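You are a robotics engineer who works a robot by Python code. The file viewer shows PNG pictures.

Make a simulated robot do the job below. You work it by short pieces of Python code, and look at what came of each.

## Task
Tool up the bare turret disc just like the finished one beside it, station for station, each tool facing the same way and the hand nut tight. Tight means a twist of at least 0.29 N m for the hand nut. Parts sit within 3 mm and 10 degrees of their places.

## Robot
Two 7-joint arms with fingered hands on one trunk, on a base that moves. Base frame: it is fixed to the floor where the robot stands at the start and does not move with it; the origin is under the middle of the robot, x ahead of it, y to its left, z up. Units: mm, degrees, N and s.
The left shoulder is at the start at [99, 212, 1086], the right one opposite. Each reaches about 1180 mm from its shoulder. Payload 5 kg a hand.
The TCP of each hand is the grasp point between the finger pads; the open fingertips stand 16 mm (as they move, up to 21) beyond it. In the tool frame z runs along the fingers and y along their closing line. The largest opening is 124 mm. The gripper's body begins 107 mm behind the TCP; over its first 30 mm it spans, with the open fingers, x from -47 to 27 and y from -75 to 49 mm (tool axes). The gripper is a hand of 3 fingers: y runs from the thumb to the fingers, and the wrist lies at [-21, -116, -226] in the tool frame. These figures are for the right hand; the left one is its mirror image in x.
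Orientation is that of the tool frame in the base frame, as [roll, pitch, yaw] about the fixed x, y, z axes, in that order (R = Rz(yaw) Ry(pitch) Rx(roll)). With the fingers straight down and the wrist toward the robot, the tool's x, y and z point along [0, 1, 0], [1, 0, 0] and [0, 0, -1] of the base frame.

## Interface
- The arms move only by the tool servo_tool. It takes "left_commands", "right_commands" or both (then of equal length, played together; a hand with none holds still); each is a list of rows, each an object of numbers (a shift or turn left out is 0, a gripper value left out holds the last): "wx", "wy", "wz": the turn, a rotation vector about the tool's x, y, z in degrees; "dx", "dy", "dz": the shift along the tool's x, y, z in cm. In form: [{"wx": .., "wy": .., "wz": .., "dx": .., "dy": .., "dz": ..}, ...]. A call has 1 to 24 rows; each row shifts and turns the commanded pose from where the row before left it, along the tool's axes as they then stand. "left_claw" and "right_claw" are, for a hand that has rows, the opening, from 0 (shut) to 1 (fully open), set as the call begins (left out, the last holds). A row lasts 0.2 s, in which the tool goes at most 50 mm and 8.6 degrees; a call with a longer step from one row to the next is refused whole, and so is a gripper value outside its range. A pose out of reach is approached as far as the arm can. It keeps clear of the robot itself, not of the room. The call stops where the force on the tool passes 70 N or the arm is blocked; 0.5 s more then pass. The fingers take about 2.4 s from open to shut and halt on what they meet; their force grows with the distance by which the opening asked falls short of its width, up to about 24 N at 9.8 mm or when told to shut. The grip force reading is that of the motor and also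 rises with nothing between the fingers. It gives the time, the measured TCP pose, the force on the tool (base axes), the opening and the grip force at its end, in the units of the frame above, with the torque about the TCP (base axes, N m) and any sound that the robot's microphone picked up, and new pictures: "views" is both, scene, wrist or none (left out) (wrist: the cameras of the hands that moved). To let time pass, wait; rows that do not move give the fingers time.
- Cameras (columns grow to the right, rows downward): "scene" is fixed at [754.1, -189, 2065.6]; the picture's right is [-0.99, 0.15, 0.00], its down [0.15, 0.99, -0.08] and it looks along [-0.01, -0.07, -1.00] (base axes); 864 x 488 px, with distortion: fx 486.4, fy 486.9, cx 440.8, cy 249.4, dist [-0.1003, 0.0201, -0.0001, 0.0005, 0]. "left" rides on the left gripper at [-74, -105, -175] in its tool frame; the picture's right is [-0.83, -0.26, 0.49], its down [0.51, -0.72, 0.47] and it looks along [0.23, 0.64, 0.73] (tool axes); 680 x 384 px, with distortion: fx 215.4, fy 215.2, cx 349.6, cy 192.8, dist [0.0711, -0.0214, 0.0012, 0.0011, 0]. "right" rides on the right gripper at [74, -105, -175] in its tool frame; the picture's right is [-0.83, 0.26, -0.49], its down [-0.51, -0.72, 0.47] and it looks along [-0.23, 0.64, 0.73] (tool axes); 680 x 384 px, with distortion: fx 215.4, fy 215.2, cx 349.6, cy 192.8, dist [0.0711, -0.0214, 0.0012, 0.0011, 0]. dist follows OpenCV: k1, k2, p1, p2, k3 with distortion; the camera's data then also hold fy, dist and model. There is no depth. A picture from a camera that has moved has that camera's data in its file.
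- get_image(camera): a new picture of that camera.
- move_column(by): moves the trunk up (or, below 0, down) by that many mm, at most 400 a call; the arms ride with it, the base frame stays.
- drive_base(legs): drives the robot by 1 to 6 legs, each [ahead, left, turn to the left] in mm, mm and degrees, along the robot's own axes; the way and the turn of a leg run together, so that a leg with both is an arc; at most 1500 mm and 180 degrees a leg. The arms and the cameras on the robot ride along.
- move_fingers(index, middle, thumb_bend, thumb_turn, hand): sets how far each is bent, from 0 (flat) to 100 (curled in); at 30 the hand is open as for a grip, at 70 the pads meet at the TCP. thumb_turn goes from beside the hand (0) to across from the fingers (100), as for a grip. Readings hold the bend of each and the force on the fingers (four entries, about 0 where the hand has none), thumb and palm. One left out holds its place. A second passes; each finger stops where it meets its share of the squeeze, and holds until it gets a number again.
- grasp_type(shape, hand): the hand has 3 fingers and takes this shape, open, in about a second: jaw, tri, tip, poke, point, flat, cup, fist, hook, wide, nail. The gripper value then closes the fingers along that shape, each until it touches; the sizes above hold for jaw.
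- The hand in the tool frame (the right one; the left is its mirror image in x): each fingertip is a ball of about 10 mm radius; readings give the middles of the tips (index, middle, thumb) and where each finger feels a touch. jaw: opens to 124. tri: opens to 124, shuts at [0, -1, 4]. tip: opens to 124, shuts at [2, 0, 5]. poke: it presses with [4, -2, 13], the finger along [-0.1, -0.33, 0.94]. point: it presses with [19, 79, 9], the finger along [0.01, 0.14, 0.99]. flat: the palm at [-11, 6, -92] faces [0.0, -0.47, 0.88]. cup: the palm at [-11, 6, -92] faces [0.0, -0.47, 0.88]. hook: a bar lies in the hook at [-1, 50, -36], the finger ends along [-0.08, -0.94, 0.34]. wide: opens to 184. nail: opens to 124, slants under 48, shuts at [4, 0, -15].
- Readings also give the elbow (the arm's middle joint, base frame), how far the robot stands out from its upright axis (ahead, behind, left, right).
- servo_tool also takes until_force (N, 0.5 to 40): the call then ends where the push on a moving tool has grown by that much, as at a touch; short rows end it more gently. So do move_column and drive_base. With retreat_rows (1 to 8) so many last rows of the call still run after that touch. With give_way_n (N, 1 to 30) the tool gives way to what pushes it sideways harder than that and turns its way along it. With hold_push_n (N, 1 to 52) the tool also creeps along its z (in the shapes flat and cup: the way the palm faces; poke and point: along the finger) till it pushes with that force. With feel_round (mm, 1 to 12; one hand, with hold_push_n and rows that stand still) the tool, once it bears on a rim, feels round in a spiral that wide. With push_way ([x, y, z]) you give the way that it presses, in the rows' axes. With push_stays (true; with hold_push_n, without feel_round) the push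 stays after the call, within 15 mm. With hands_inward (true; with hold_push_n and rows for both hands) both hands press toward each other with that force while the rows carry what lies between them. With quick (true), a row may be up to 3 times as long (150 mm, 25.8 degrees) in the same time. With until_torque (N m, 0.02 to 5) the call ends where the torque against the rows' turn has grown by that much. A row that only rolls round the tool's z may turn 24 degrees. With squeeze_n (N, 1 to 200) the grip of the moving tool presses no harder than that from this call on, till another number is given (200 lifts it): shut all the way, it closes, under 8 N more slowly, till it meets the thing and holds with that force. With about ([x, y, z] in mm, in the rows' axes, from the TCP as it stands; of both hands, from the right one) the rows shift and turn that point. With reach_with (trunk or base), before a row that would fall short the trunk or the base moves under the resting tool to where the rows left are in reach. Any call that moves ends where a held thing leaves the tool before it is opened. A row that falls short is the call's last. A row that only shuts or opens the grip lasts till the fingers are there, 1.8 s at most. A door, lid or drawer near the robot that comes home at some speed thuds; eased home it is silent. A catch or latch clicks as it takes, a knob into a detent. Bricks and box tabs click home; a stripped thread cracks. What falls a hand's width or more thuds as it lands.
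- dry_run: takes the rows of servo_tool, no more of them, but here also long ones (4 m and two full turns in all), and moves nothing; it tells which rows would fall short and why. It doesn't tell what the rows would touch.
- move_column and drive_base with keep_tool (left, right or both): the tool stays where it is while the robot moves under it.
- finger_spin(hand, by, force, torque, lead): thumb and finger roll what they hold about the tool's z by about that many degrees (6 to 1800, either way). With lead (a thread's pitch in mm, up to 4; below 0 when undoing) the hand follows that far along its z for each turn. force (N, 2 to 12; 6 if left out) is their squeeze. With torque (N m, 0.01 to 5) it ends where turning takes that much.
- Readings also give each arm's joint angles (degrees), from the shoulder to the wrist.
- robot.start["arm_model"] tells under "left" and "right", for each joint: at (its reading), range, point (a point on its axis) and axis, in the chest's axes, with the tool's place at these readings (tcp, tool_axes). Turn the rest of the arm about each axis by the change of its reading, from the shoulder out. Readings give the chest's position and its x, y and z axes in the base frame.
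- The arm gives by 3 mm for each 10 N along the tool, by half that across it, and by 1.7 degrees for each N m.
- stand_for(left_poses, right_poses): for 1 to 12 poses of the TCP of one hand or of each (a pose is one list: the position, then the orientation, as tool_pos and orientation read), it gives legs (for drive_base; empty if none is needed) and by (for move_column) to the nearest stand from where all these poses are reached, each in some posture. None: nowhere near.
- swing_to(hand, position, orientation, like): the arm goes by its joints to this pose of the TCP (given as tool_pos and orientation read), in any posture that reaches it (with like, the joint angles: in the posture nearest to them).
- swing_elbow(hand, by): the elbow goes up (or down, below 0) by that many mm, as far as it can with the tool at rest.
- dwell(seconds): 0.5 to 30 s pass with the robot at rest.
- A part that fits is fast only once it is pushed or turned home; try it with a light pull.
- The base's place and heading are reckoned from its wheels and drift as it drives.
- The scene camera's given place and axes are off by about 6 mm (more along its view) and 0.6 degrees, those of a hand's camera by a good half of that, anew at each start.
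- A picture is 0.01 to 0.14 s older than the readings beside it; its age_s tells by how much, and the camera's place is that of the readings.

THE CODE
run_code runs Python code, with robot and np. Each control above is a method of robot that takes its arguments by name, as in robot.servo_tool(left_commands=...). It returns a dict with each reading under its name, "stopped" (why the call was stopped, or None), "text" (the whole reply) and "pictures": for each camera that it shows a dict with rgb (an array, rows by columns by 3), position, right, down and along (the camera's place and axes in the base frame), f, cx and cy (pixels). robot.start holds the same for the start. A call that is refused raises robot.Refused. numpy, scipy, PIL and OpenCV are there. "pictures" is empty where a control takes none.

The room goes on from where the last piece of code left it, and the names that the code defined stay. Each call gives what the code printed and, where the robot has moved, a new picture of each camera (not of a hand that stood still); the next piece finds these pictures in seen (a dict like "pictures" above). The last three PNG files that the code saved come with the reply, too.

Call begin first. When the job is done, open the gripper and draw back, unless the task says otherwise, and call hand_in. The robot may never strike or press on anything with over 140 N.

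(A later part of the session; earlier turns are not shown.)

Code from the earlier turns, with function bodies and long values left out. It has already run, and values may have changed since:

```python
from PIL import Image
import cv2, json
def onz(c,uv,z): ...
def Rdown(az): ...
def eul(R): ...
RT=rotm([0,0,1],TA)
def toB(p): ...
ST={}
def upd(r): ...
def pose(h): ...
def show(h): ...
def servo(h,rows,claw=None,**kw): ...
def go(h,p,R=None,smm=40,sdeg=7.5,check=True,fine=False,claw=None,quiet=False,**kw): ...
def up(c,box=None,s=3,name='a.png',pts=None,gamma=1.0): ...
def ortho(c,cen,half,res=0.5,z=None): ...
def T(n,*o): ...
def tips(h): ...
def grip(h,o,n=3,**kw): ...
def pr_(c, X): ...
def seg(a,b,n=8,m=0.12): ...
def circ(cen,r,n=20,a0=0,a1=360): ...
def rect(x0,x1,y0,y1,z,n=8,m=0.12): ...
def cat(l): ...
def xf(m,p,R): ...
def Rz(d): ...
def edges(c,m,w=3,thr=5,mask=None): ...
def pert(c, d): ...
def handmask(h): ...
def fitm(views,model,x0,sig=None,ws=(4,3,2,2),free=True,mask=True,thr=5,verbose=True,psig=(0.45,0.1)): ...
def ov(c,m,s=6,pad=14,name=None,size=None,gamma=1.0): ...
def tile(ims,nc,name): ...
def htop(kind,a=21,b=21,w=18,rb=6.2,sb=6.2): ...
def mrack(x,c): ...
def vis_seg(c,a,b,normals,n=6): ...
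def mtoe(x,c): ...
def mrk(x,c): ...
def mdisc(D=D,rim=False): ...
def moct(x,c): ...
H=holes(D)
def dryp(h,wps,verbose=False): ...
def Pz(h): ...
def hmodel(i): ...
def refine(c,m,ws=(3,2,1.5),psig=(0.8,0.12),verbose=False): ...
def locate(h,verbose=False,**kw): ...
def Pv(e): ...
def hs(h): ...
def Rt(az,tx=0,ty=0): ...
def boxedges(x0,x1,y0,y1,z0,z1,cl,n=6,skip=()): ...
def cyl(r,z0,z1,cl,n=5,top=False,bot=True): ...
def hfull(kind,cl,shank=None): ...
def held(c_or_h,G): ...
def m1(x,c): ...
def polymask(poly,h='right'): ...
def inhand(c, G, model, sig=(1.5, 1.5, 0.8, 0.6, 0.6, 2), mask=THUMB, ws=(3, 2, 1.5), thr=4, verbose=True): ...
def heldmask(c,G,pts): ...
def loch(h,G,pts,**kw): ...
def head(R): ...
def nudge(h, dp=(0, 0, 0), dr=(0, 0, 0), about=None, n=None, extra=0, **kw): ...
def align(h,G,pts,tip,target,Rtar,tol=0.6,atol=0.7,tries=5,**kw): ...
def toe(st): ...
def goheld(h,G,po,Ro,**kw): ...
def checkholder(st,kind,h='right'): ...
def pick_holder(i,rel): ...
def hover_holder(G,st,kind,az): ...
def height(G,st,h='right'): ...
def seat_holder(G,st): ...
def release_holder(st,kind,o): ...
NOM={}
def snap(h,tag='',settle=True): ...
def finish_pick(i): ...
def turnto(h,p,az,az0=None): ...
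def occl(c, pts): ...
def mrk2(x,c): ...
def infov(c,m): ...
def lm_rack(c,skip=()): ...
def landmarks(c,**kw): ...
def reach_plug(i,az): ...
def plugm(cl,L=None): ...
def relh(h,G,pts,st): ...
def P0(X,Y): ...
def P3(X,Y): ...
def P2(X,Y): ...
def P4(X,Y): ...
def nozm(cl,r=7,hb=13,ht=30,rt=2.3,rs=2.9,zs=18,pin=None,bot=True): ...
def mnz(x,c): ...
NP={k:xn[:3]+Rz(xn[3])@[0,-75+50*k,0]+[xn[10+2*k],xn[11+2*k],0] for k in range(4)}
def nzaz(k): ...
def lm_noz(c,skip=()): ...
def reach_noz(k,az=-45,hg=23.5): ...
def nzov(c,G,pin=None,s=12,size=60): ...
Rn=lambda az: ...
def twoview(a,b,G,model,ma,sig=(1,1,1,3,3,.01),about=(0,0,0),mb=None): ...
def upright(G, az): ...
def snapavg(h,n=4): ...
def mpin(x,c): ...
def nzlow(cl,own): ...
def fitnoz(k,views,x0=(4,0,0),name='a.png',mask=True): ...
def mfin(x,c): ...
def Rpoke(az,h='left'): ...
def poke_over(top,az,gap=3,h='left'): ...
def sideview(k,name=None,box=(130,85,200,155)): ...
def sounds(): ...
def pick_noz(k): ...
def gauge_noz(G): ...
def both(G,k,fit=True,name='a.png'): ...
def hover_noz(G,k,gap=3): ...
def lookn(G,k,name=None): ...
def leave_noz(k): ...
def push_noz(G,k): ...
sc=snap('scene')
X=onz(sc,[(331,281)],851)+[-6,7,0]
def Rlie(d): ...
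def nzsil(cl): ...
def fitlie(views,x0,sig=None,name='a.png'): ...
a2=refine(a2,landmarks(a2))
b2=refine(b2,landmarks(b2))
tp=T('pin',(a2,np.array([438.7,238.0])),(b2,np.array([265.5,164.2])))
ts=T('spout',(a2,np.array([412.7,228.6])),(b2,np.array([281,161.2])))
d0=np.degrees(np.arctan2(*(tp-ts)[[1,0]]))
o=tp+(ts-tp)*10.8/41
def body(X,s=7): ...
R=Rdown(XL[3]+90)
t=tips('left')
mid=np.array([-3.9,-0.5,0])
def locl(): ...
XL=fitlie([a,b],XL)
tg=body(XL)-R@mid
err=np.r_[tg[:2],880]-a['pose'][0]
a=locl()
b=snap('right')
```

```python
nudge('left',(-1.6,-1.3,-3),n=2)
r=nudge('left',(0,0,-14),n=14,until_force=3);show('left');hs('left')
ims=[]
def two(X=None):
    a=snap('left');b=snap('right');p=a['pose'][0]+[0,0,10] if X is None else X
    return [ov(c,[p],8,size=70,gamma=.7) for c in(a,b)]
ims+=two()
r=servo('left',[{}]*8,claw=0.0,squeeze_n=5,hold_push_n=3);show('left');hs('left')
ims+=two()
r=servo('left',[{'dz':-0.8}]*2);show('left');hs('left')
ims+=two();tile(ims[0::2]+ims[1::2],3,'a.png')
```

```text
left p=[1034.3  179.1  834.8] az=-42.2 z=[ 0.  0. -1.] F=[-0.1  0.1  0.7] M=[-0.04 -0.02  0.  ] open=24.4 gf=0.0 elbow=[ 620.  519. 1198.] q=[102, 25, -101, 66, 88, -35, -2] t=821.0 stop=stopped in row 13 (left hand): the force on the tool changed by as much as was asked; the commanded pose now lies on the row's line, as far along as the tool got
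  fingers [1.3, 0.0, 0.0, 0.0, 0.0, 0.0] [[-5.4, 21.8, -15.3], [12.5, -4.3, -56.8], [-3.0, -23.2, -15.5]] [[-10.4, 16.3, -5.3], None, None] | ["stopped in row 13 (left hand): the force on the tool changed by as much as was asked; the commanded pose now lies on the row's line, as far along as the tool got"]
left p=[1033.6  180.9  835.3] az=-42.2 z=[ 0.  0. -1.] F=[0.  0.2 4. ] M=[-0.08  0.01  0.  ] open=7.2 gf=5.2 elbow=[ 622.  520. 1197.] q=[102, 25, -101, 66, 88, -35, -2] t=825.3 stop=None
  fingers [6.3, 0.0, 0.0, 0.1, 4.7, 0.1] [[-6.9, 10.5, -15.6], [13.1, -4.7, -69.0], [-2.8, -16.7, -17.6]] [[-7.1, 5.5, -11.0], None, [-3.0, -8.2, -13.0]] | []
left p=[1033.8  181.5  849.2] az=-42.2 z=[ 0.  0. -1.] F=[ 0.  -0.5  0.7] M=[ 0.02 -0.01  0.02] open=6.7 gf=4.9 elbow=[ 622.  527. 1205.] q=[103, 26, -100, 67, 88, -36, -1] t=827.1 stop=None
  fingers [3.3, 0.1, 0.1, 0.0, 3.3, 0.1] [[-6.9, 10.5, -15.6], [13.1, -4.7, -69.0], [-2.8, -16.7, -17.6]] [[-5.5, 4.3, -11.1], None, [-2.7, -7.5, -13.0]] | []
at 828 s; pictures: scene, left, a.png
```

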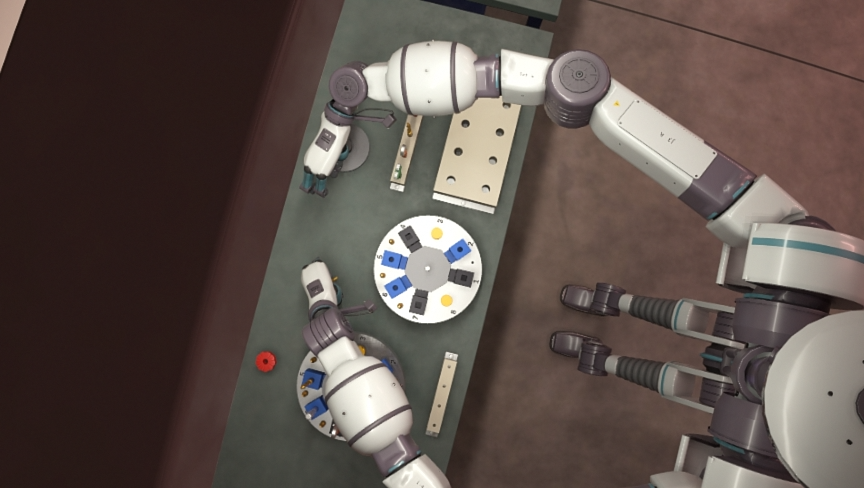

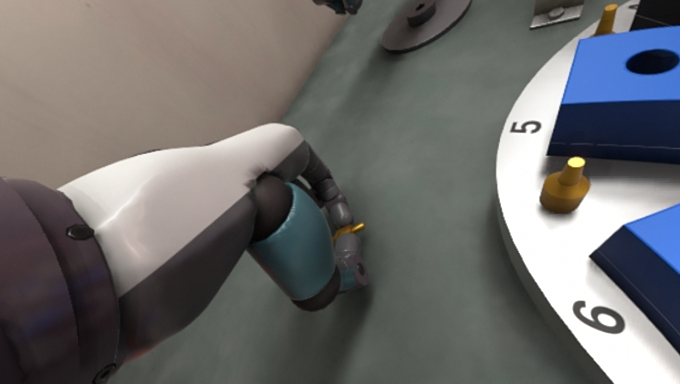

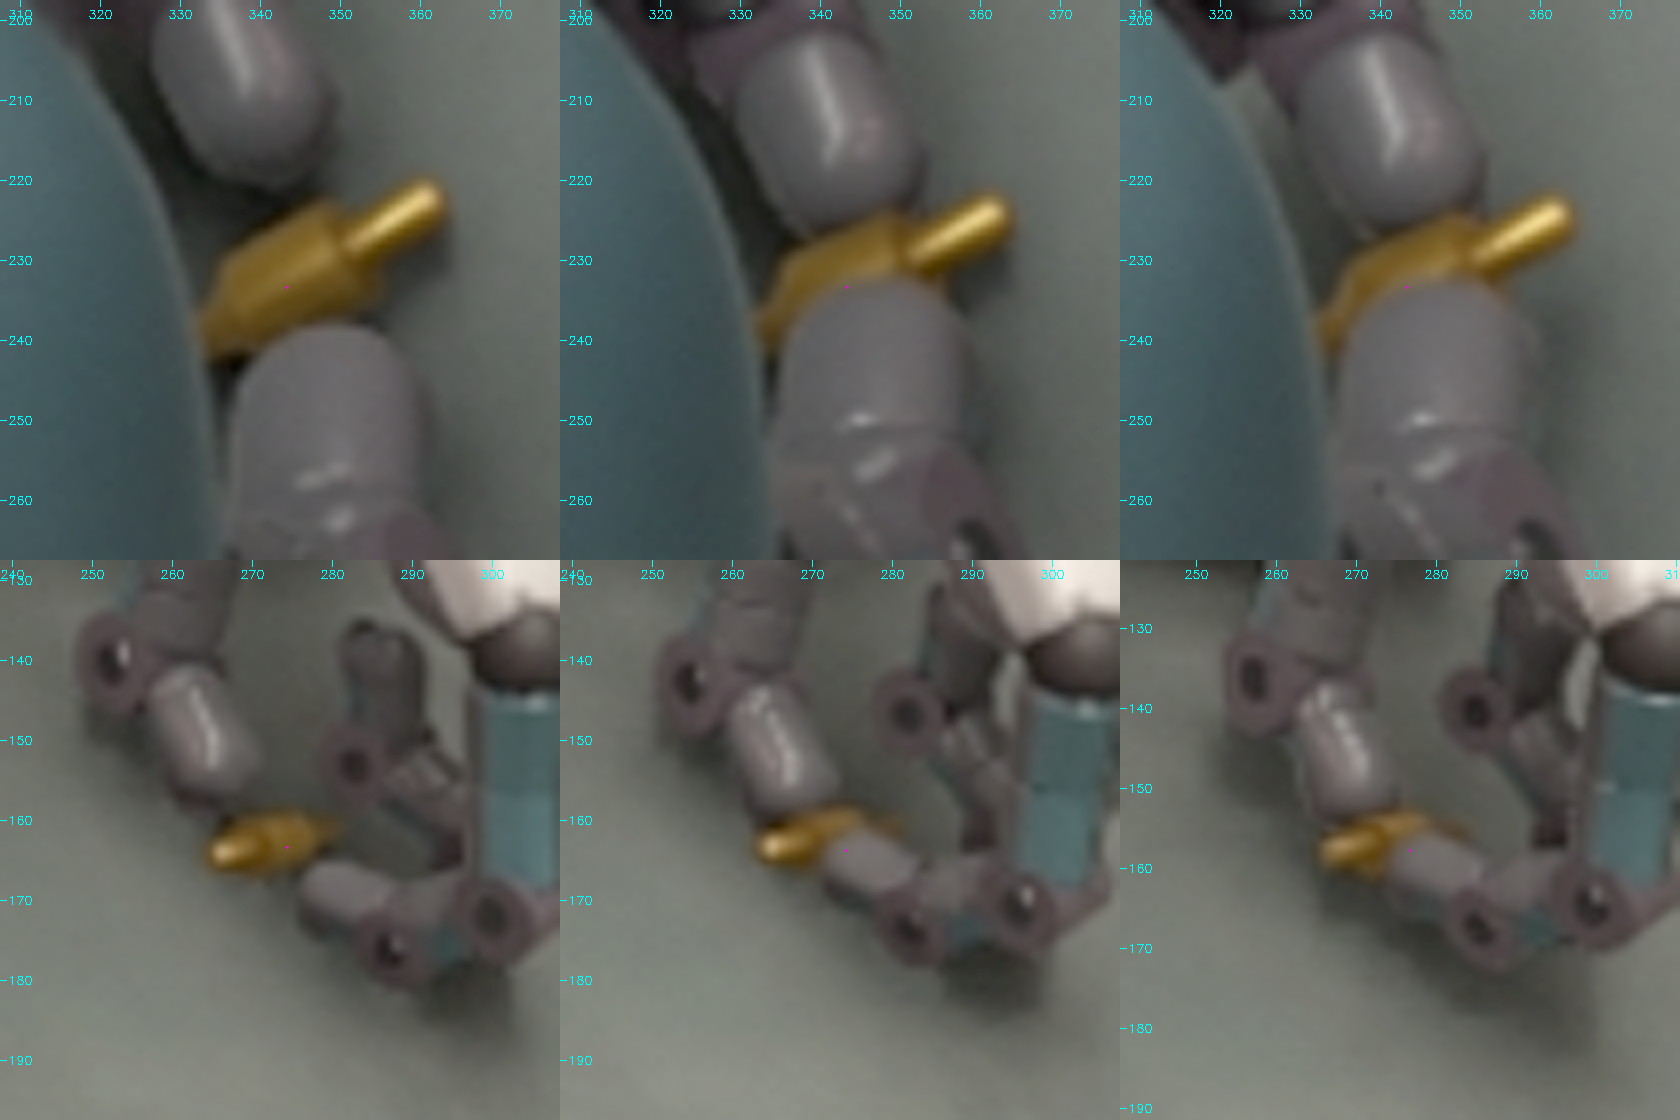

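```python
a=snapavg('left',2);a=refine(a,landmarks(a));b=snapavg('right',2);b=refine(b,landmarks(b))
def nzsil2(cl,Lc=10.0):
    a=np.degrees(np.arctan2(cl[1],cl[0]));l=[];el=np.arctan2(cl[2],np.hypot(cl[0],cl[1]))
    for s in(-90,90):
        Q=Rz(a+s);l+=[seg(Q@[6.4,0,0],Q@[6.4,0,14],5),seg(Q@[2.85,0,-Lc],Q@[2.85,0,-2],4),seg(Q@[2.8,0,20],Q@[2.1,0,30],3)]
    e1=Rz(a+90)@[1,0,0];dn=cl/np.linalg.norm(cl);e2=np.cross(dn,e1);e2*=-np.sign(e2[2])
    th=np.radians(np.linspace(20,160,7))[:,None]
    l.append((np.array([0,0,-Lc])+2.85*(np.cos(th)*e1+np.sin(th)*e2),-np.sin(th)*e1+np.cos(th)*e2))
    return cat(l)
# pin length from the earlier pictures of the lying nozzle
R0=Rlie(-132)
xx,_=fitm([a2,b2],lambda x,c:xf(nzsil2(R0.T@(c['position']-np.array([1026,173,847.])),x[4]),x[:3],Rlie(x[3])),[1026.1,173.5,847.1,-132,10],free=False,mask=False,ws=(2,1.5))
LC=float(xx[4])
Gl=(np.array([-10.6,-2.0,-11.7]),np.c_[[0,0,-1.],[0,1.,0],[1.,0,0]]);print(np.linalg.det(Gl[1]))
NM=polymask([(699-x,y) for x,y in [(334,290),(335,245),(341,234),(349,231),(357,234),(362,245),(365,290)]],'left')|polymask([(699-x,y) for x,y in [(250,150),(330,200),(334,250),(334,300),(250,300)]],'left')
Gl,ms=twoview(a,b,Gl,lambda cl,own:nzsil2(cl,LC),NM,sig=(2,2,1,.01,6,8),about=(0,0,7));print(Gl[0],Gl[1][:,2])
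tile([ov(c,m,12,size=50,gamma=.7) for c,m in zip((a,b),ms)],2,'a.png')
def Rlevel(G,hd):
    # hand orientation that stands the held nozzle upright, with the fingers pointing to heading hd
    R=G[1].T;z=R[:,2];return Rz(hd-np.degrees(np.arctan2(z[1],z[0])))@R
Rh=Rlevel(Gl,23);print(Rh)
x,y,_=H[1.5]
print(robot.stand_for(left_poses=[[float(q) for q in list(toB([x,y,z]))+eul(RT@Rh)] for z in(915,960)])['text'])
print(dryp('left',[((1000,170,1020),-42),((850,120,1040),0),((760,70,1040),Rh),((x,y,980),Rh),((x,y,912),Rh)]))
```

```text
fit [1025.21  171.94  847.98 -131.31    5.55] sd [3.15 3.66 0.45 0.99 4.85] n 62 med|r| 0.37
1.0
fit [ 1.87  0.22  0.83  0.   -4.81  7.03] sd [0.5  0.23 0.31 0.01 1.96 1.35] n 50 med|r| 0.39
[ -8.65  -2.63 -11.45] [0.99 0.12 0.08]
[[-0.12  0.38  0.92]
 [ 0.08 -0.92  0.39]
 [ 0.99  0.12  0.08]]
legs: []
by: 0.0
every row is in reach
at 829 s; pictures: scene, a.png
```

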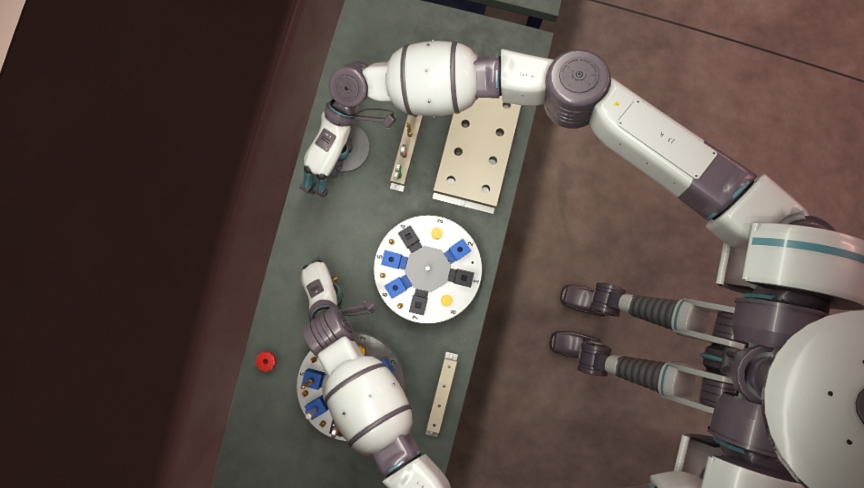

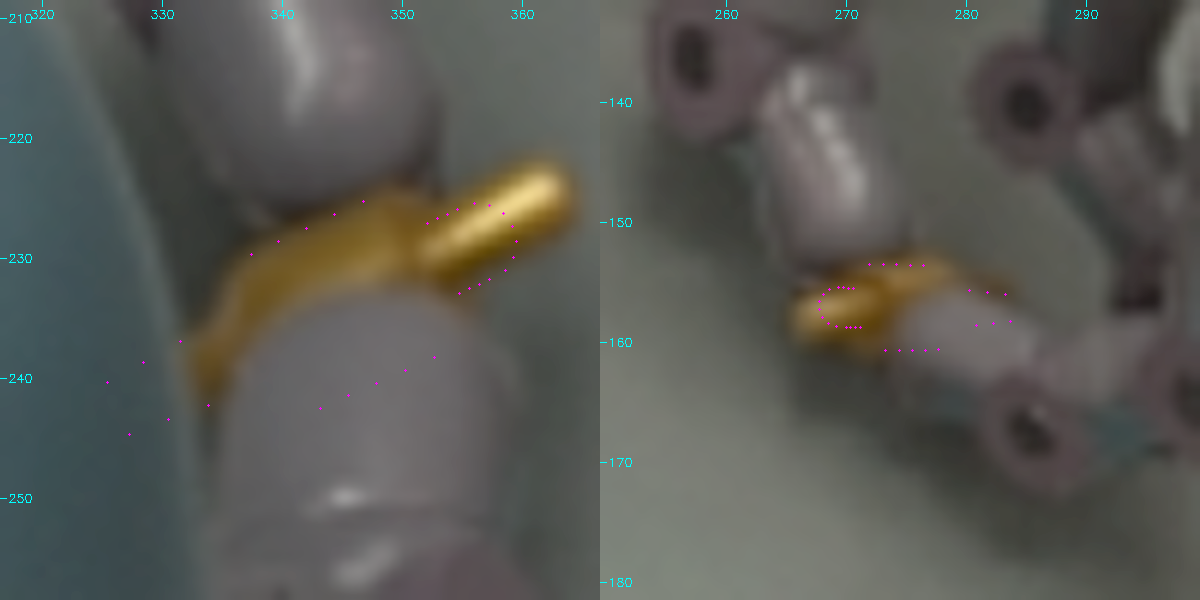

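```python
import inspect
a=snapavg('left');b=snapavg('right');show('left');hs('left')
print(Gl, LC)
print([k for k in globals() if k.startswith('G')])
po,Ro=held(a,Gl)
ims=[]
for c in (a,b):
    m=xf(nzsil2(Ro.T@(c['position']-po),9.7),po,Ro)
    ims.append(ov(c,m,10,size=80,gamma=.7))
    uv=pr_(c,m[0]);ce=(uv.min(0)+uv.max(0))/2
    ims.append(up(c,(ce[0]-40,ce[1]-40,ce[0]+40,ce[1]+40),10,None,None,.7))
tile(ims,2,'a.png')
```

```text
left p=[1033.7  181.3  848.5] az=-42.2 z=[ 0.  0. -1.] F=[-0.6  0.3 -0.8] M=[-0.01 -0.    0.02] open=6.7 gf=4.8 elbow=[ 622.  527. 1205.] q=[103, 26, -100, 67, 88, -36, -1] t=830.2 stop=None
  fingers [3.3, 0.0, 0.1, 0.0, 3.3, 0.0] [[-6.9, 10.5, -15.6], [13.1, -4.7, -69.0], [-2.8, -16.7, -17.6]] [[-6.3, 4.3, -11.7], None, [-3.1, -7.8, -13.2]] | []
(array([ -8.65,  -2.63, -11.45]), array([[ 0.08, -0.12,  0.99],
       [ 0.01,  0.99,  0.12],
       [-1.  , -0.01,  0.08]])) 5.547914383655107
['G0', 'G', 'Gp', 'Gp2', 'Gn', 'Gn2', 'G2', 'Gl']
at 830 s; pictures: scene, a.png
```

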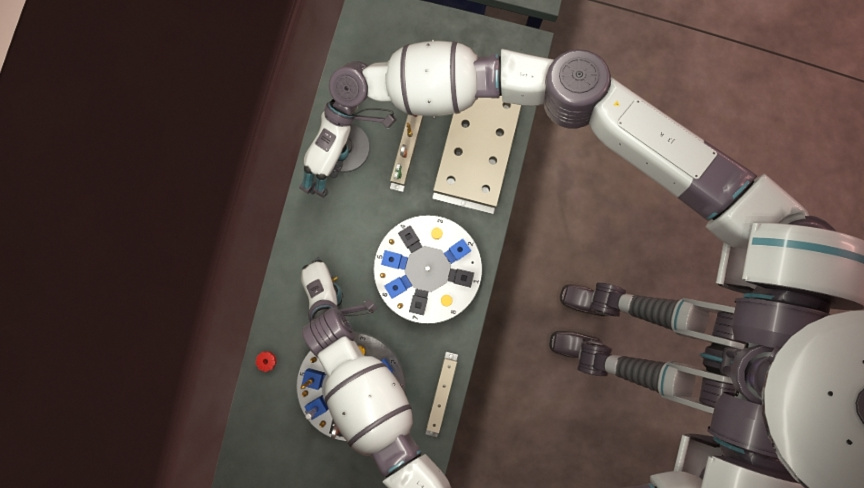

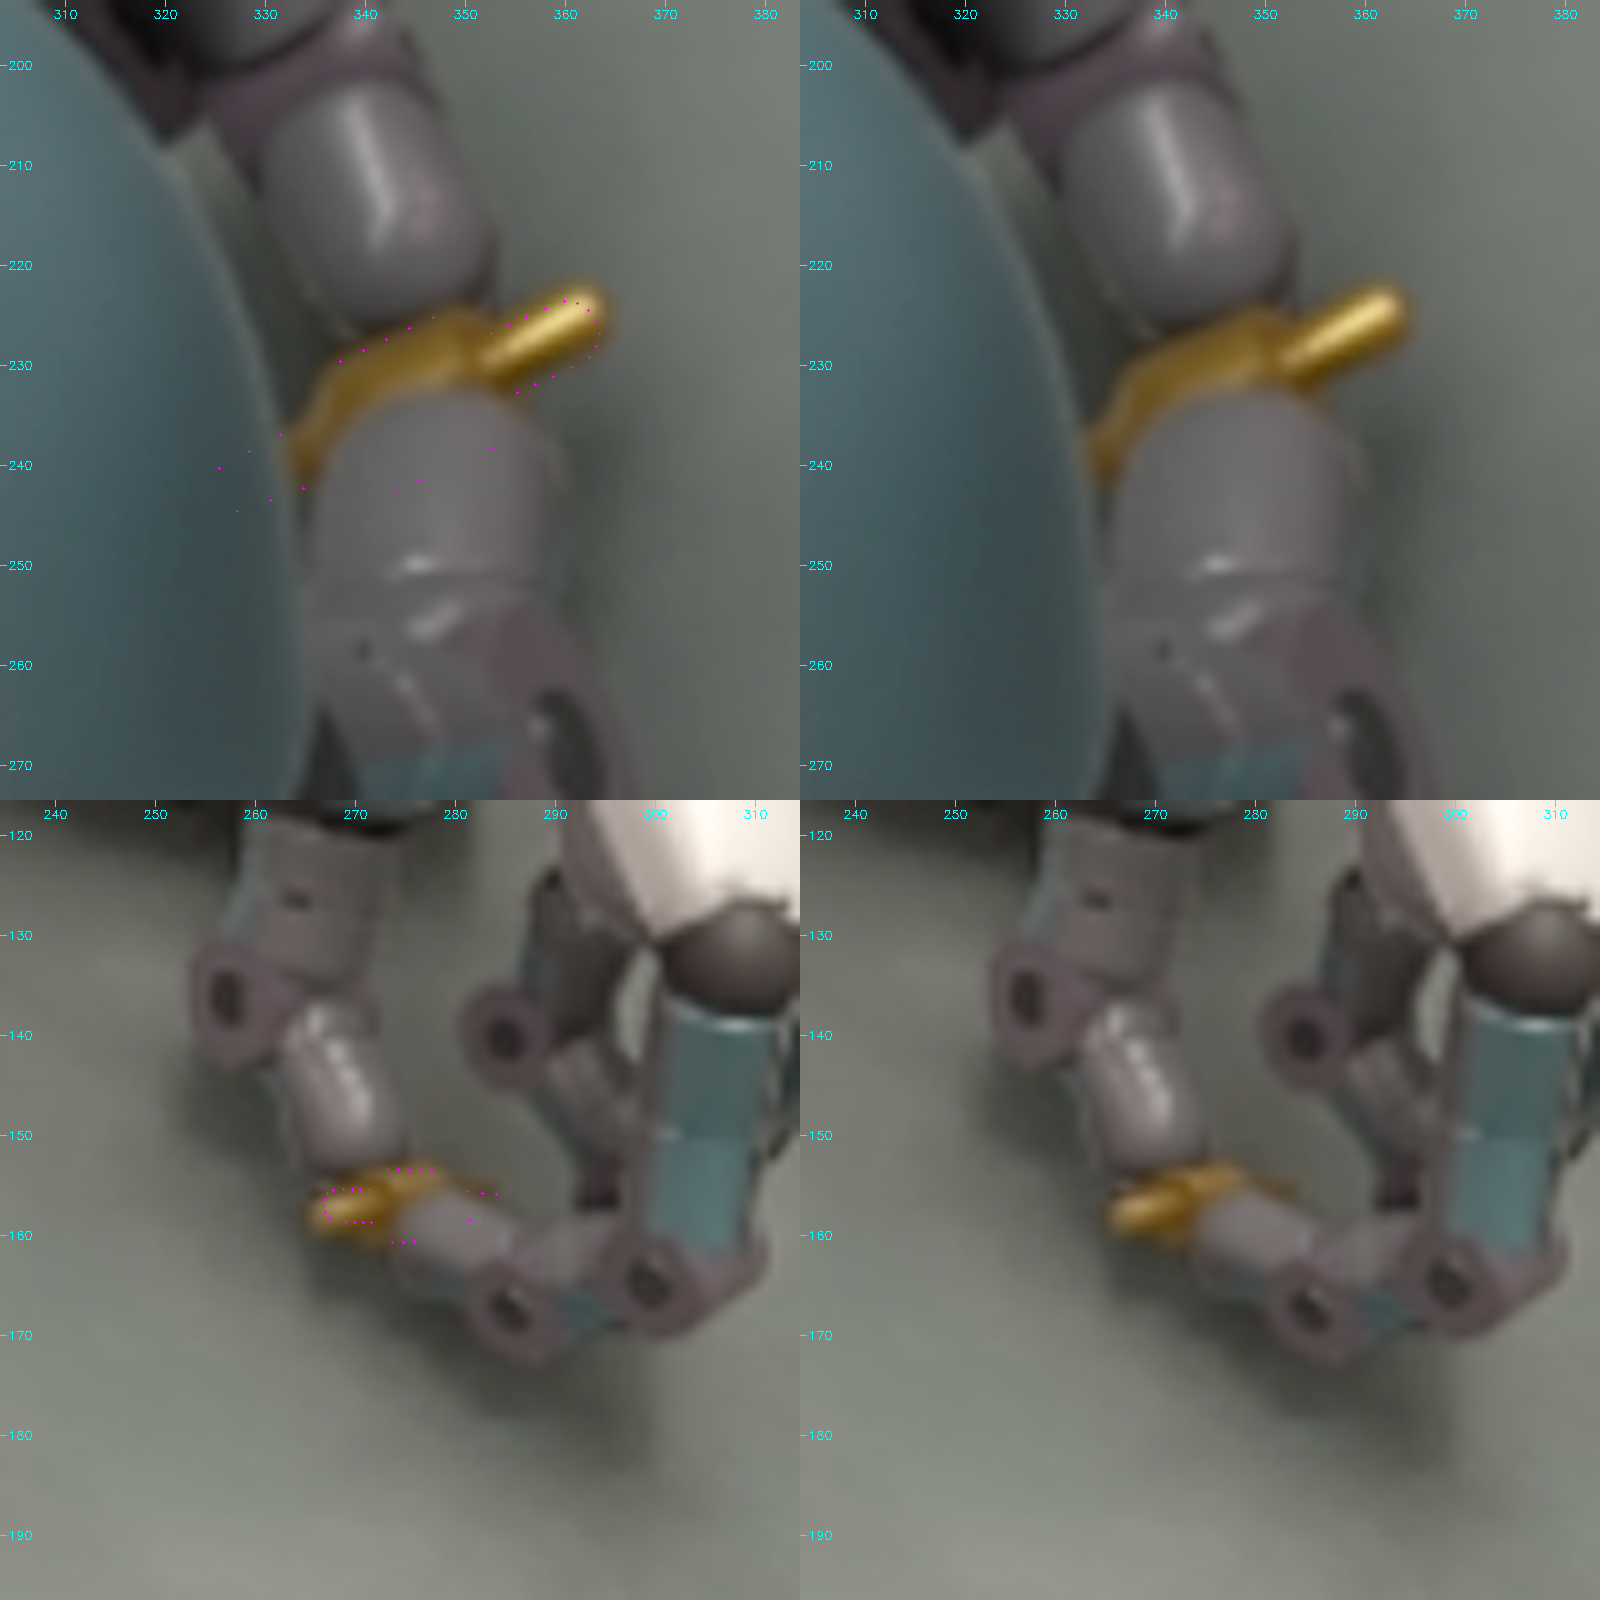

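```python
p,R=a['pose']
X=T('pin end',(a,(361.9,225.4)),(b,(267.2,157.8)));print(R.T@(X-p))
LC=9.7
G1=(np.array([-10.3,-2.3,-11.7]),Rz(6)@np.array([[0,0,1.],[0,1,0],[-1,0,0]]))
G1,ms=twoview(a,b,G1,lambda cl,own:nzsil2(cl,LC),NM,sig=(1,1,1,.01,3,4),about=(0,0,6))
print(G1[0].round(2),G1[1][:,2].round(3),'pin c',(G1[0]+G1[1]@[0,0,-LC]).round(2))
tile([ov(c,m,10,size=70,gamma=.7) for c,m in zip((a,b),ms)],2,'a.png')
```

```text
pin end [1018.   168.5  859.1] 0.8
[-20.59  -3.43 -11.6 ]
fit [ 0.89 -0.4   0.53  0.   -2.47 -0.69] sd [0.32 0.21 0.29 0.01 1.46 1.05] n 51 med|r| 0.29
[ -9.41  -2.63 -11.43] [0.99 0.09 0.04] pin c [-19.06  -3.53 -11.84]
at 830 s; pictures: a.png
```

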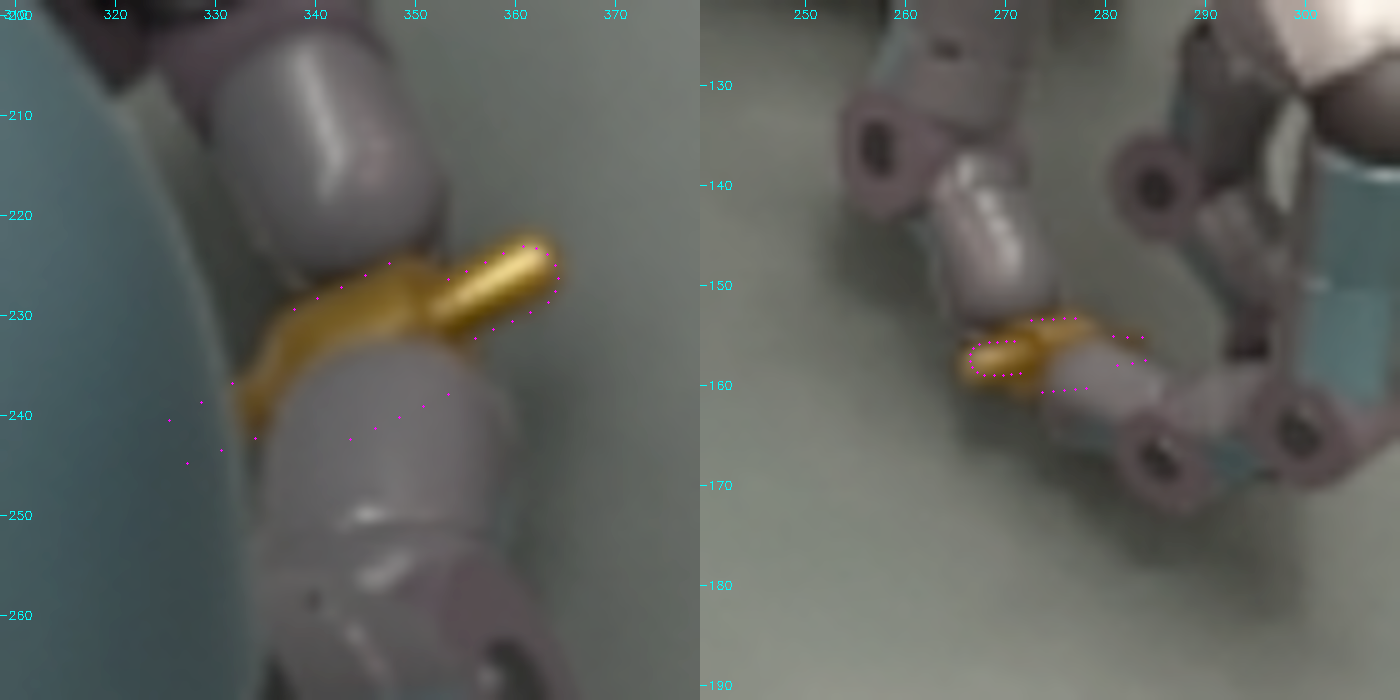

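```python
ax=np.array([0.995,0.095,0.025]);ax/=np.linalg.norm(ax)
yy=np.cross(ax,[0,0,-1.]);yy/=np.linalg.norm(yy);xx=np.cross(yy,ax)
Gl=(np.array([-10.1,-2.55,-11.45]),np.c_[xx,yy,ax]);LC=10.1
Rh=Rlevel(Gl,23);print(Rh.round(2),np.linalg.det(Gl[1]))
def chk(h='left',lo=2):
    f=ST[h+'_finger forces'];print('   ff',f,ST[h+'_opening'])
    assert f[4]>lo and not ST['stopped'],'grip lost / stopped'
go('left',(1030,178,930),smm=20);chk()
go('left',(1000,170,1020),smm=25);chk()
go('left',(850,120,1040),0,smm=25,sdeg=6);chk()
go('left',(760,70,1040),Rh,smm=25,sdeg=5);chk()
```

```text
[[-0.06  0.39  0.92]
 [ 0.08 -0.92  0.39]
 [ 1.    0.1   0.03]] 1.0
left p=[1031.9  178.3  931. ] az=-42.2 z=[ 0.  0. -1.] F=[-0.5  0.2 -0.6] M=[ 0.02 -0.05 -0.02] open=6.7 gf=4.8 elbow=[ 619.  542. 1247.] q=[108, 28, -99, 72, 88, -41, 2] t=831.6 stop=None
   ff [3.3, 0.1, 0.0, 0.1, 3.4, 0.1] 6.7
left p=[1001.3  170.3 1018.5] az=-42.2 z=[ 0.  0. -1.] F=[ 0.5  0.5 -1.1] M=[ 0.04 -0.01  0.01] open=6.6 gf=4.6 elbow=[ 609.  563. 1299.] q=[115, 31, -99, 81, 88, -46, 9] t=832.9 stop=None
   ff [3.3, 0.0, 0.0, 0.0, 3.2, 0.0] 6.6
left p=[ 846.7  119.  1043.5] az=0.2 z=[ 0.01 -0.   -1.  ] F=[0.3 0.6 0.7] M=[ 0.03  0.   -0.03] open=6.6 gf=5.4 elbow=[ 609.  559. 1349.] q=[121, 30, -103, 111, 56, -74, 88] t=835.0 stop=None
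   ff [3.1, 0.1, 0.0, 0.0, 3.1, 0.0] 6.6
left p=[ 761.8   69.9 1038.8] az=-67.5 z=[0.92 0.39 0.02] F=[-0.9  0.5 -1.1] M=[ 0.03 -0.01 -0.04] open=6.6 gf=5.2 elbow=[ 653.  443. 1270.] q=[113, 15, -127, 128, -22, -104, 32] t=839.8 stop=None
   ff [3.3, 0.0, 0.1, 0.1, 3.2, 0.0] 6.6
at 840 s; pictures: scene, left
```

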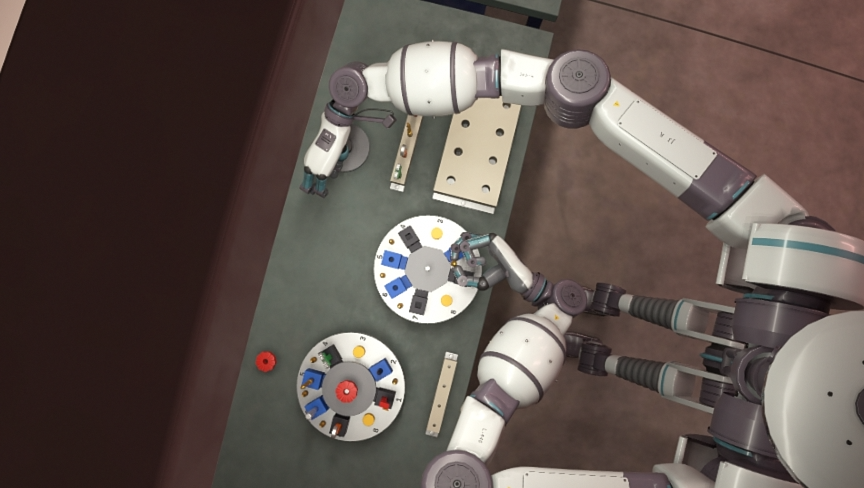

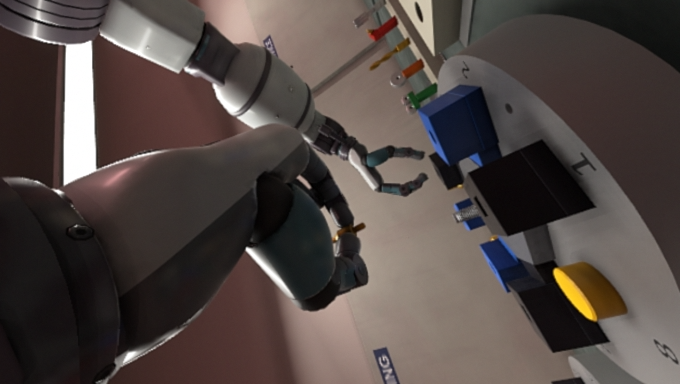

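```python
print([ (j['at'],j['range']) for j in robot.start['arm_model']['left']['joints']] if 'joints' in robot.start['arm_model']['left'] else robot.start['arm_model']['left'])
tg=H[1.5]+[0,0,52]-Rh@Gl[0];print(tg)
go('left',tg+[0,0,25],Rh,smm=20);chk()
go('left',tg,Rh,smm=10);chk()
go('right',(1050,-60,1060),Rt(70,-20))
for az,tx in ((130,-20),(150,-20),(110,-20)):
    R=Rt(az,tx);
    for p in ((800,60,1010),(820,40,1020)):
        print(az,p,dryp('right',[((900,-20,1060),Rt(100,-20)),(p,R)]),'cam',(np.array(p)+R@NOM['right'][2]).round(0))
```

```text
{'at': [129.54, 8.1, -60.05, 84.93, 52.82, -107.37, 61.92], 'range': [[-66.0, 170.0], [-23.0, 147.0], [-147.0, 147.0], [2.0, 144.0], [-164.0, 164.0], [-115.0, 115.0], [-172.0, 172.0]], 'point': [[20.0, 127.9, 0.0], [20.0, 211.7, 0.0], [129.6, 231.9, 90.4], [377.2, 248.3, 318.1], [383.3, 137.1, 412.2], [336.6, -115.8, 567.3], [389.2, -115.8, 551.4]], 'axis': [[0.0, -1.0, 0.0], [-0.6366, 0.0, 0.7712], [-0.7635, -0.1408, -0.6302], [0.6058, -0.4943, -0.6234], [0.1554, 0.842, -0.5166], [-0.2556, -0.4709, -0.8444], [-0.9571, 0.0, 0.2898]], 'slides': [False, False, False, False, False, False, False], 'tcp': [563.1, -137.1, 453.6], 'tool_axes': [[-0.0001, 1.0, -0.0001], [0.8074, 0.0001, 0.59], [0.59, -0.0001, -0.8074]]}
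[713.97  49.16 963.26]
left p=[714.4  48.6 987.8] az=-67.4 z=[0.92 0.39 0.03] F=[ 0.3  0.1 -0.2] M=[ 0.01 -0.04 -0.01] open=6.6 gf=4.6 elbow=[ 630.  450. 1135.] q=[97, 16, -120, 126, -35, -104, 20] t=841.1 stop=None
   ff [3.2, 0.0, 0.1, 0.1, 3.2, 0.0] 6.6
left p=[713.6  50.6 964.1] az=-67.0 z=[0.92 0.39 0.03] F=[-0.3 -0.6  0.5] M=[ 0.03 -0.02  0.  ] open=6.6 gf=4.7 elbow=[ 610.  469. 1098.] q=[90, 18, -117, 123, -39, -101, 17] t=842.2 stop=None
   ff [3.1, 0.1, 0.0, 0.0, 3.2, 0.1] 6.6
right p=[1050.3  -58.6 1061.2] az=70.0 z=[ 0.12  0.32 -0.94] F=[-0.6  0.5  0.1] M=[ 0.01  0.   -0.01] open=31.0 gf=0.0 elbow=[ 584. -366. 1253.] q=[107, 41, -86, 61, 137, -55, -67] t=843.4 stop=None
130 (800, 60, 1010) every row is in reach cam [ 846. -109. 1139.]
130 (820, 40, 1020) every row is in reach cam [ 866. -129. 1149.]
150 (800, 60, 1010) every row is in reach cam [ 901.  -83. 1139.]
150 (820, 40, 1020) every row is in reach cam [ 921. -103. 1149.]
110 (800, 60, 1010) every row is in reach cam [ 786. -114. 1139.]
110 (820, 40, 1020) every row is in reach cam [ 806. -134. 1149.]
at 843 s; pictures: scene, right, left
```

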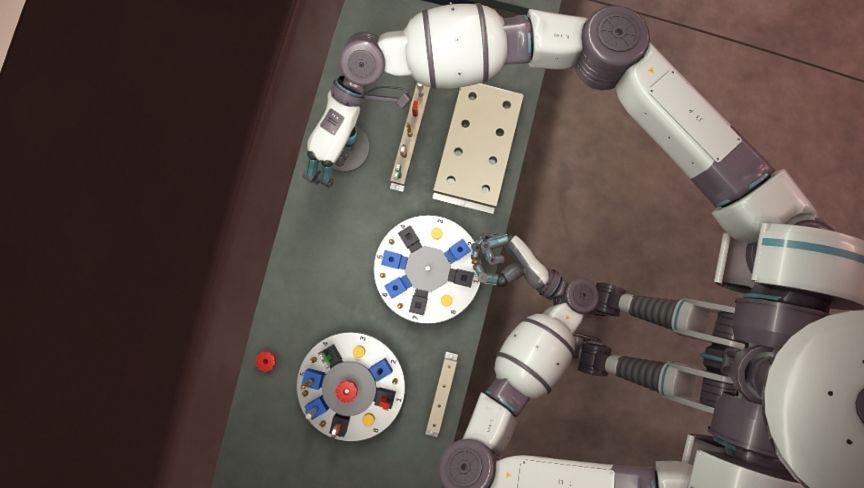

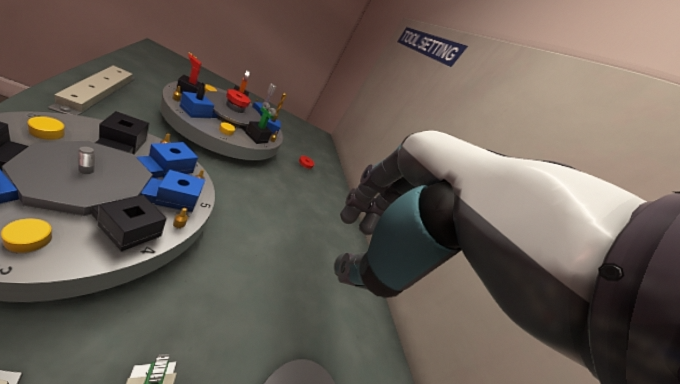

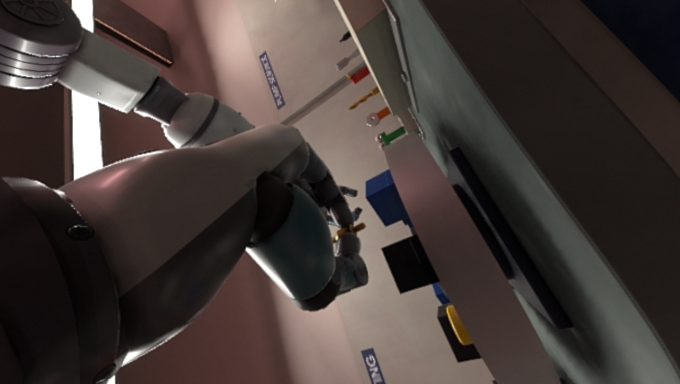

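```python
go('right',(900,20,1050),Rt(100,-10))
go('right',(805,135,985),Rt(110,-5),smm=25)
b=snapavg('right');b=refine(b,landmarks(b),verbose=True);print(b['position'])
pl,Rl=pose('left');po,Ro=held('left',Gl);print(po-H[1.5])
zf=pl[2]-5
im=ortho(b,(H[1.5][0],H[1.5][1],zf),70,res=.15);im=np.ascontiguousarray((255*(im/255.)**.7).astype(np.uint8))
def o2(X,cen=H[1.5],half=70,res=.15):return np.c_[(cen[1]+half-X[:,1])/res,(cen[0]+half-X[:,0])/res]
for k in(1,2):
    Q=Rz(180+45*(k-1)+.62);X=np.array([[21,18,0],[21,-18,0],[-20,-18,0],[-20,18,0]])@Q.T+H[k]
    cv2.polylines(im,[o2(X).astype(np.int32)],True,(255,0,255),1)
cv2.circle(im,tuple(int(v) for v in o2(H[1.5][None])[0]),20,(0,255,0),1)
Image.fromarray(im).save('a.png')
```

```text
right p=[ 900.    17.9 1051.5] az=99.9 z=[-0.03  0.17 -0.98] F=[-0.4  0.5 -0.4] M=[-0.05 -0.01  0.01] open=31.0 gf=0.0 elbow=[ 579. -372. 1267.] q=[109, 42, -89, 79, 132, -68, -71] t=844.9 stop=None
right p=[803.8 136.5 985.1] az=110.1 z=[-0.03  0.09 -1.  ] F=[ 0.1  0.3 -0.4] M=[-0.02  0.01  0.03] open=31.0 gf=0.1 elbow=[ 603. -334. 1254.] q=[109, 37, -95, 92, 124, -61, -65] t=846.7 stop=None
refine d [-0.    0.18 -0.06  0.    0.08 -0.08] sd [0.13 0.12 0.17 0.09 0.08 0.05] (229, 0.23)
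[ 773.33   -4.23 1150.91]
[-0.77  2.02 53.43]
at 847 s; pictures: scene, right, a.png
```

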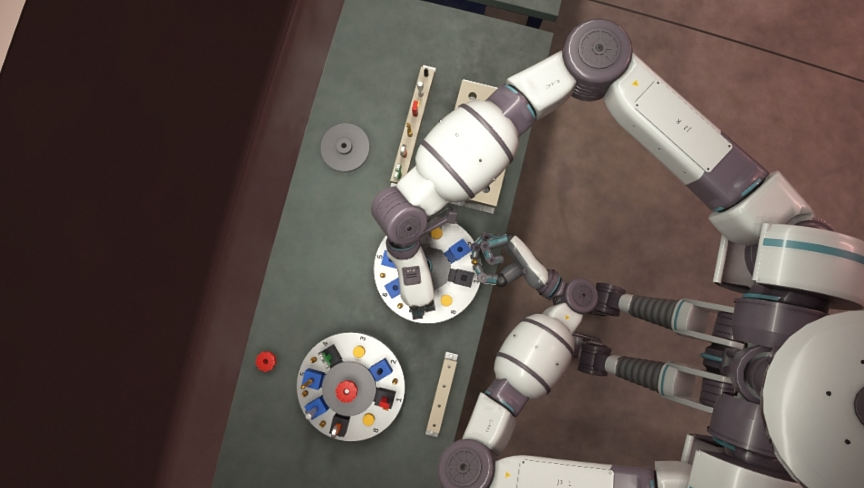

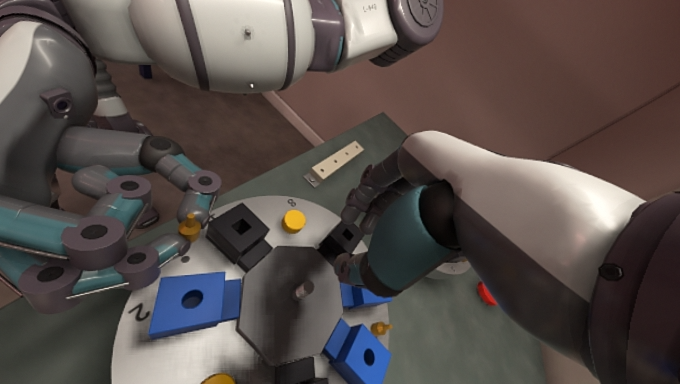

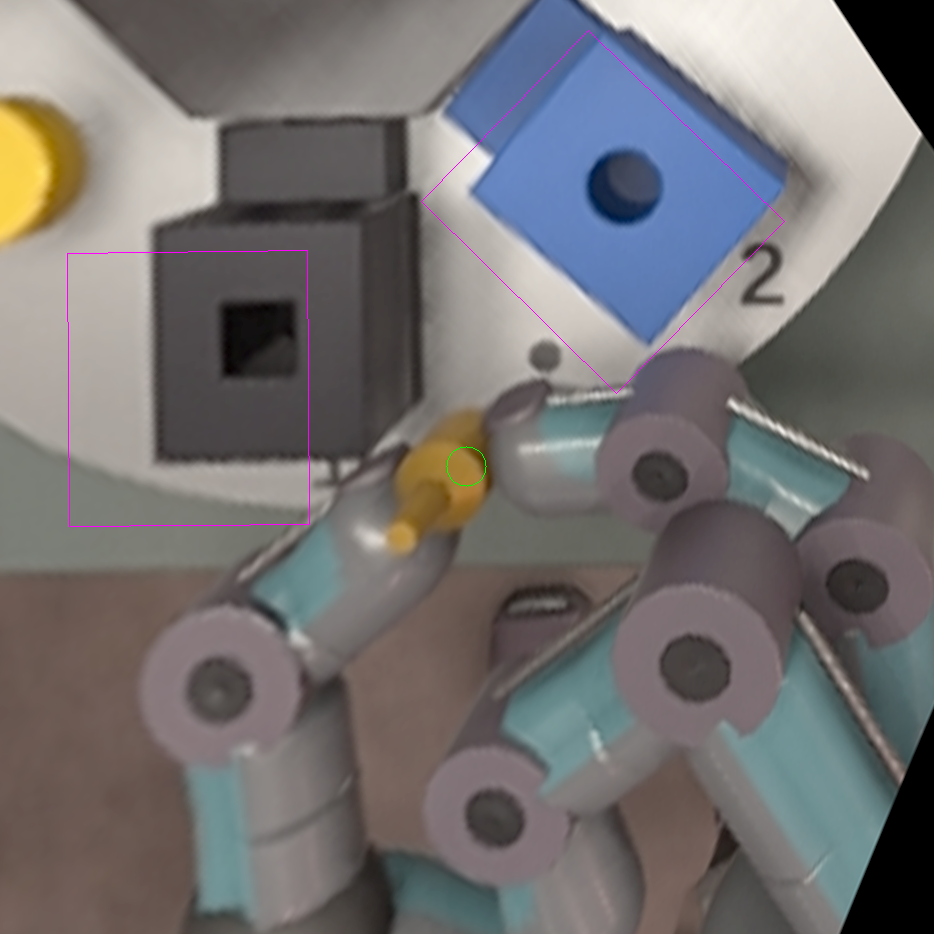

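```python
import types
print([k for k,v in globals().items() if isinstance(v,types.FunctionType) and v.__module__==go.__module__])
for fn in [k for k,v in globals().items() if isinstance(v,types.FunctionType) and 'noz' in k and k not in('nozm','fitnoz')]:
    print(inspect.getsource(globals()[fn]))
print(np.array(NP).round(1))
for hd in (23,0,-20):
  for i in (0,3):
    R=Rlevel(Gl,hd);t=np.array(NP[i])+[0,0,5]-R@Gl[0]
    print(hd,i,dryp('left',[(pl+[0,0,40],Rl),(t+[0,0,130],R),(t,R)]))
```

```text
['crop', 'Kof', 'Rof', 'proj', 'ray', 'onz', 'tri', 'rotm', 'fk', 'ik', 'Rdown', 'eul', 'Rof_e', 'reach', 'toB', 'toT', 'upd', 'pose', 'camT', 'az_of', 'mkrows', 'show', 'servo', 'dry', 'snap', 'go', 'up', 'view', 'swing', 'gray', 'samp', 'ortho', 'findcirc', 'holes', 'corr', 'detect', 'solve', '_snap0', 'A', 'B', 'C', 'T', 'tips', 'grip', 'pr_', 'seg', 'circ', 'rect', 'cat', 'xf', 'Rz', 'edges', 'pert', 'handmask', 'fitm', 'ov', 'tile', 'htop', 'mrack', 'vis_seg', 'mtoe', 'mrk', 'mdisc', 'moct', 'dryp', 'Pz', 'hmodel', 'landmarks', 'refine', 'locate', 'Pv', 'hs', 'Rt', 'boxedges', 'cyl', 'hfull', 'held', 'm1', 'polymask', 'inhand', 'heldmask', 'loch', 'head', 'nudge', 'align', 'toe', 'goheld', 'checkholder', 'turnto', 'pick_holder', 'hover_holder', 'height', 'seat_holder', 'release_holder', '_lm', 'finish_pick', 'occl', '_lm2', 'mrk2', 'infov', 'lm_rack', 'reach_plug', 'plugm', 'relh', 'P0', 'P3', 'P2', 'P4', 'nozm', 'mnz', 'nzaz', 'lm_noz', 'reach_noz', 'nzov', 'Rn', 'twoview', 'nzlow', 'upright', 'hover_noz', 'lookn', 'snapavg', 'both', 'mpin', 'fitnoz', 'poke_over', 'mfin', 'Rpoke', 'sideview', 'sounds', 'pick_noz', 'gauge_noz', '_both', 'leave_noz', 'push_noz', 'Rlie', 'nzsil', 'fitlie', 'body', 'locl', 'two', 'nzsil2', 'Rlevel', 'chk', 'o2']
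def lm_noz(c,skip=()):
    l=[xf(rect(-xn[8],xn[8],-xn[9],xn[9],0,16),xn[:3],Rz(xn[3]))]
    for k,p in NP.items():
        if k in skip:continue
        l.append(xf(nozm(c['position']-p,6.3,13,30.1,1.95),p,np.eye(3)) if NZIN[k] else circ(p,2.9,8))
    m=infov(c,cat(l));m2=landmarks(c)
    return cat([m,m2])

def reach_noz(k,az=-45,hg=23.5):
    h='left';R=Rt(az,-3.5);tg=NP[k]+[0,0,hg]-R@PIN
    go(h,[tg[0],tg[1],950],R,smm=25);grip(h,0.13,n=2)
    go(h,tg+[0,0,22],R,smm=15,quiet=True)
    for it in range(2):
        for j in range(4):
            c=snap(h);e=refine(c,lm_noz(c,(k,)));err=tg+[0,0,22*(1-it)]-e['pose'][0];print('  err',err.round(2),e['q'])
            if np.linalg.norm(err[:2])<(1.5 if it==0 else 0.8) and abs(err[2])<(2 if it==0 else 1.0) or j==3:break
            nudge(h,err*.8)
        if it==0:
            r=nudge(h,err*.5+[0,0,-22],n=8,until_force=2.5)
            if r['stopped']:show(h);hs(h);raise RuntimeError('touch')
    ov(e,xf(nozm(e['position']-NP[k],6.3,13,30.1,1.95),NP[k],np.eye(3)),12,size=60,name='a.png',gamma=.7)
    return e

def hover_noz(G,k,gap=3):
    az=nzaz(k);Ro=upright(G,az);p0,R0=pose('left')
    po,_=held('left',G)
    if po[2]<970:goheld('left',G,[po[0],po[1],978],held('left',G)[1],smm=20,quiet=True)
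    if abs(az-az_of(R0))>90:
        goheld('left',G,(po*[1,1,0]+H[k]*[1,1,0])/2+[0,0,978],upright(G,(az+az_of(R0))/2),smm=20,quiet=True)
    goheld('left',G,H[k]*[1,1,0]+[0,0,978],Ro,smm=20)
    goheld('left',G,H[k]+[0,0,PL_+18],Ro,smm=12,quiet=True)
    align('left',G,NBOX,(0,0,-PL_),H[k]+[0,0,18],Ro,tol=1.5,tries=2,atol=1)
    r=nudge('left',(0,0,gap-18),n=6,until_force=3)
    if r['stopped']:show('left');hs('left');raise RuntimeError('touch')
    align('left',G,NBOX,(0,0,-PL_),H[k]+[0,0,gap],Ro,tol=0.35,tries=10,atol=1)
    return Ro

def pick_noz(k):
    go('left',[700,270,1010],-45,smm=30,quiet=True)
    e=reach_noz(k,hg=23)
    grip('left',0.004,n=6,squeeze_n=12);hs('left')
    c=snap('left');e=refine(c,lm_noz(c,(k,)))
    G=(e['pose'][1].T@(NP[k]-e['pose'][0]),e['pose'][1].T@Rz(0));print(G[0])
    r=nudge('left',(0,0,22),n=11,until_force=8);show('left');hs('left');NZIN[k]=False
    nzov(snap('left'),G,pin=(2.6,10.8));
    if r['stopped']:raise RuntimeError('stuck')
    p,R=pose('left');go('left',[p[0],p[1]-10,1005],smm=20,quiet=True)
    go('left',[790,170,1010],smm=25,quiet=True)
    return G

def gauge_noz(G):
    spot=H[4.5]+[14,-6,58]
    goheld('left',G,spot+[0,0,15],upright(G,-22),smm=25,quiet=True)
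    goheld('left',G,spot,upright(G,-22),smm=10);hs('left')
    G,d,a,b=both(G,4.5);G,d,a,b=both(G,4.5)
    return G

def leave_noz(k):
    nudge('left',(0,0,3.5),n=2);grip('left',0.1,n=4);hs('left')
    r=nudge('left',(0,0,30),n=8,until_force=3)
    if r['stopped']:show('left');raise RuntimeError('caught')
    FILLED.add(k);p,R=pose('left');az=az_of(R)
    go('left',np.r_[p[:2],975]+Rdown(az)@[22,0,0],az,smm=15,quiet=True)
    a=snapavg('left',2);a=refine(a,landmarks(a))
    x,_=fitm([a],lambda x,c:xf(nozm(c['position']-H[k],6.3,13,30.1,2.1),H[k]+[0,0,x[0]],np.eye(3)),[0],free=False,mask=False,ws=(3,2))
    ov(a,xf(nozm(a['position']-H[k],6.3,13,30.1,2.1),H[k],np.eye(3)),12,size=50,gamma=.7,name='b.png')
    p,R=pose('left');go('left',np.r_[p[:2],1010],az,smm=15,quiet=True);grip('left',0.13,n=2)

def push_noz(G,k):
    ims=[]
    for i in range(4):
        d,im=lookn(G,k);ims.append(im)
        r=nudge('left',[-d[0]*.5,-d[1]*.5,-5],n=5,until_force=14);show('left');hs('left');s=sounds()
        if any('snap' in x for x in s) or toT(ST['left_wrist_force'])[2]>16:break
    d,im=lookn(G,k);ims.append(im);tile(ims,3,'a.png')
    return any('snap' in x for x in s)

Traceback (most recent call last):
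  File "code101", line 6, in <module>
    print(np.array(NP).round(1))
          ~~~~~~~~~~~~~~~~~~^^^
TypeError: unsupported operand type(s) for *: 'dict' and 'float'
at 847 s; pictures: none, as the robot has not moved
```

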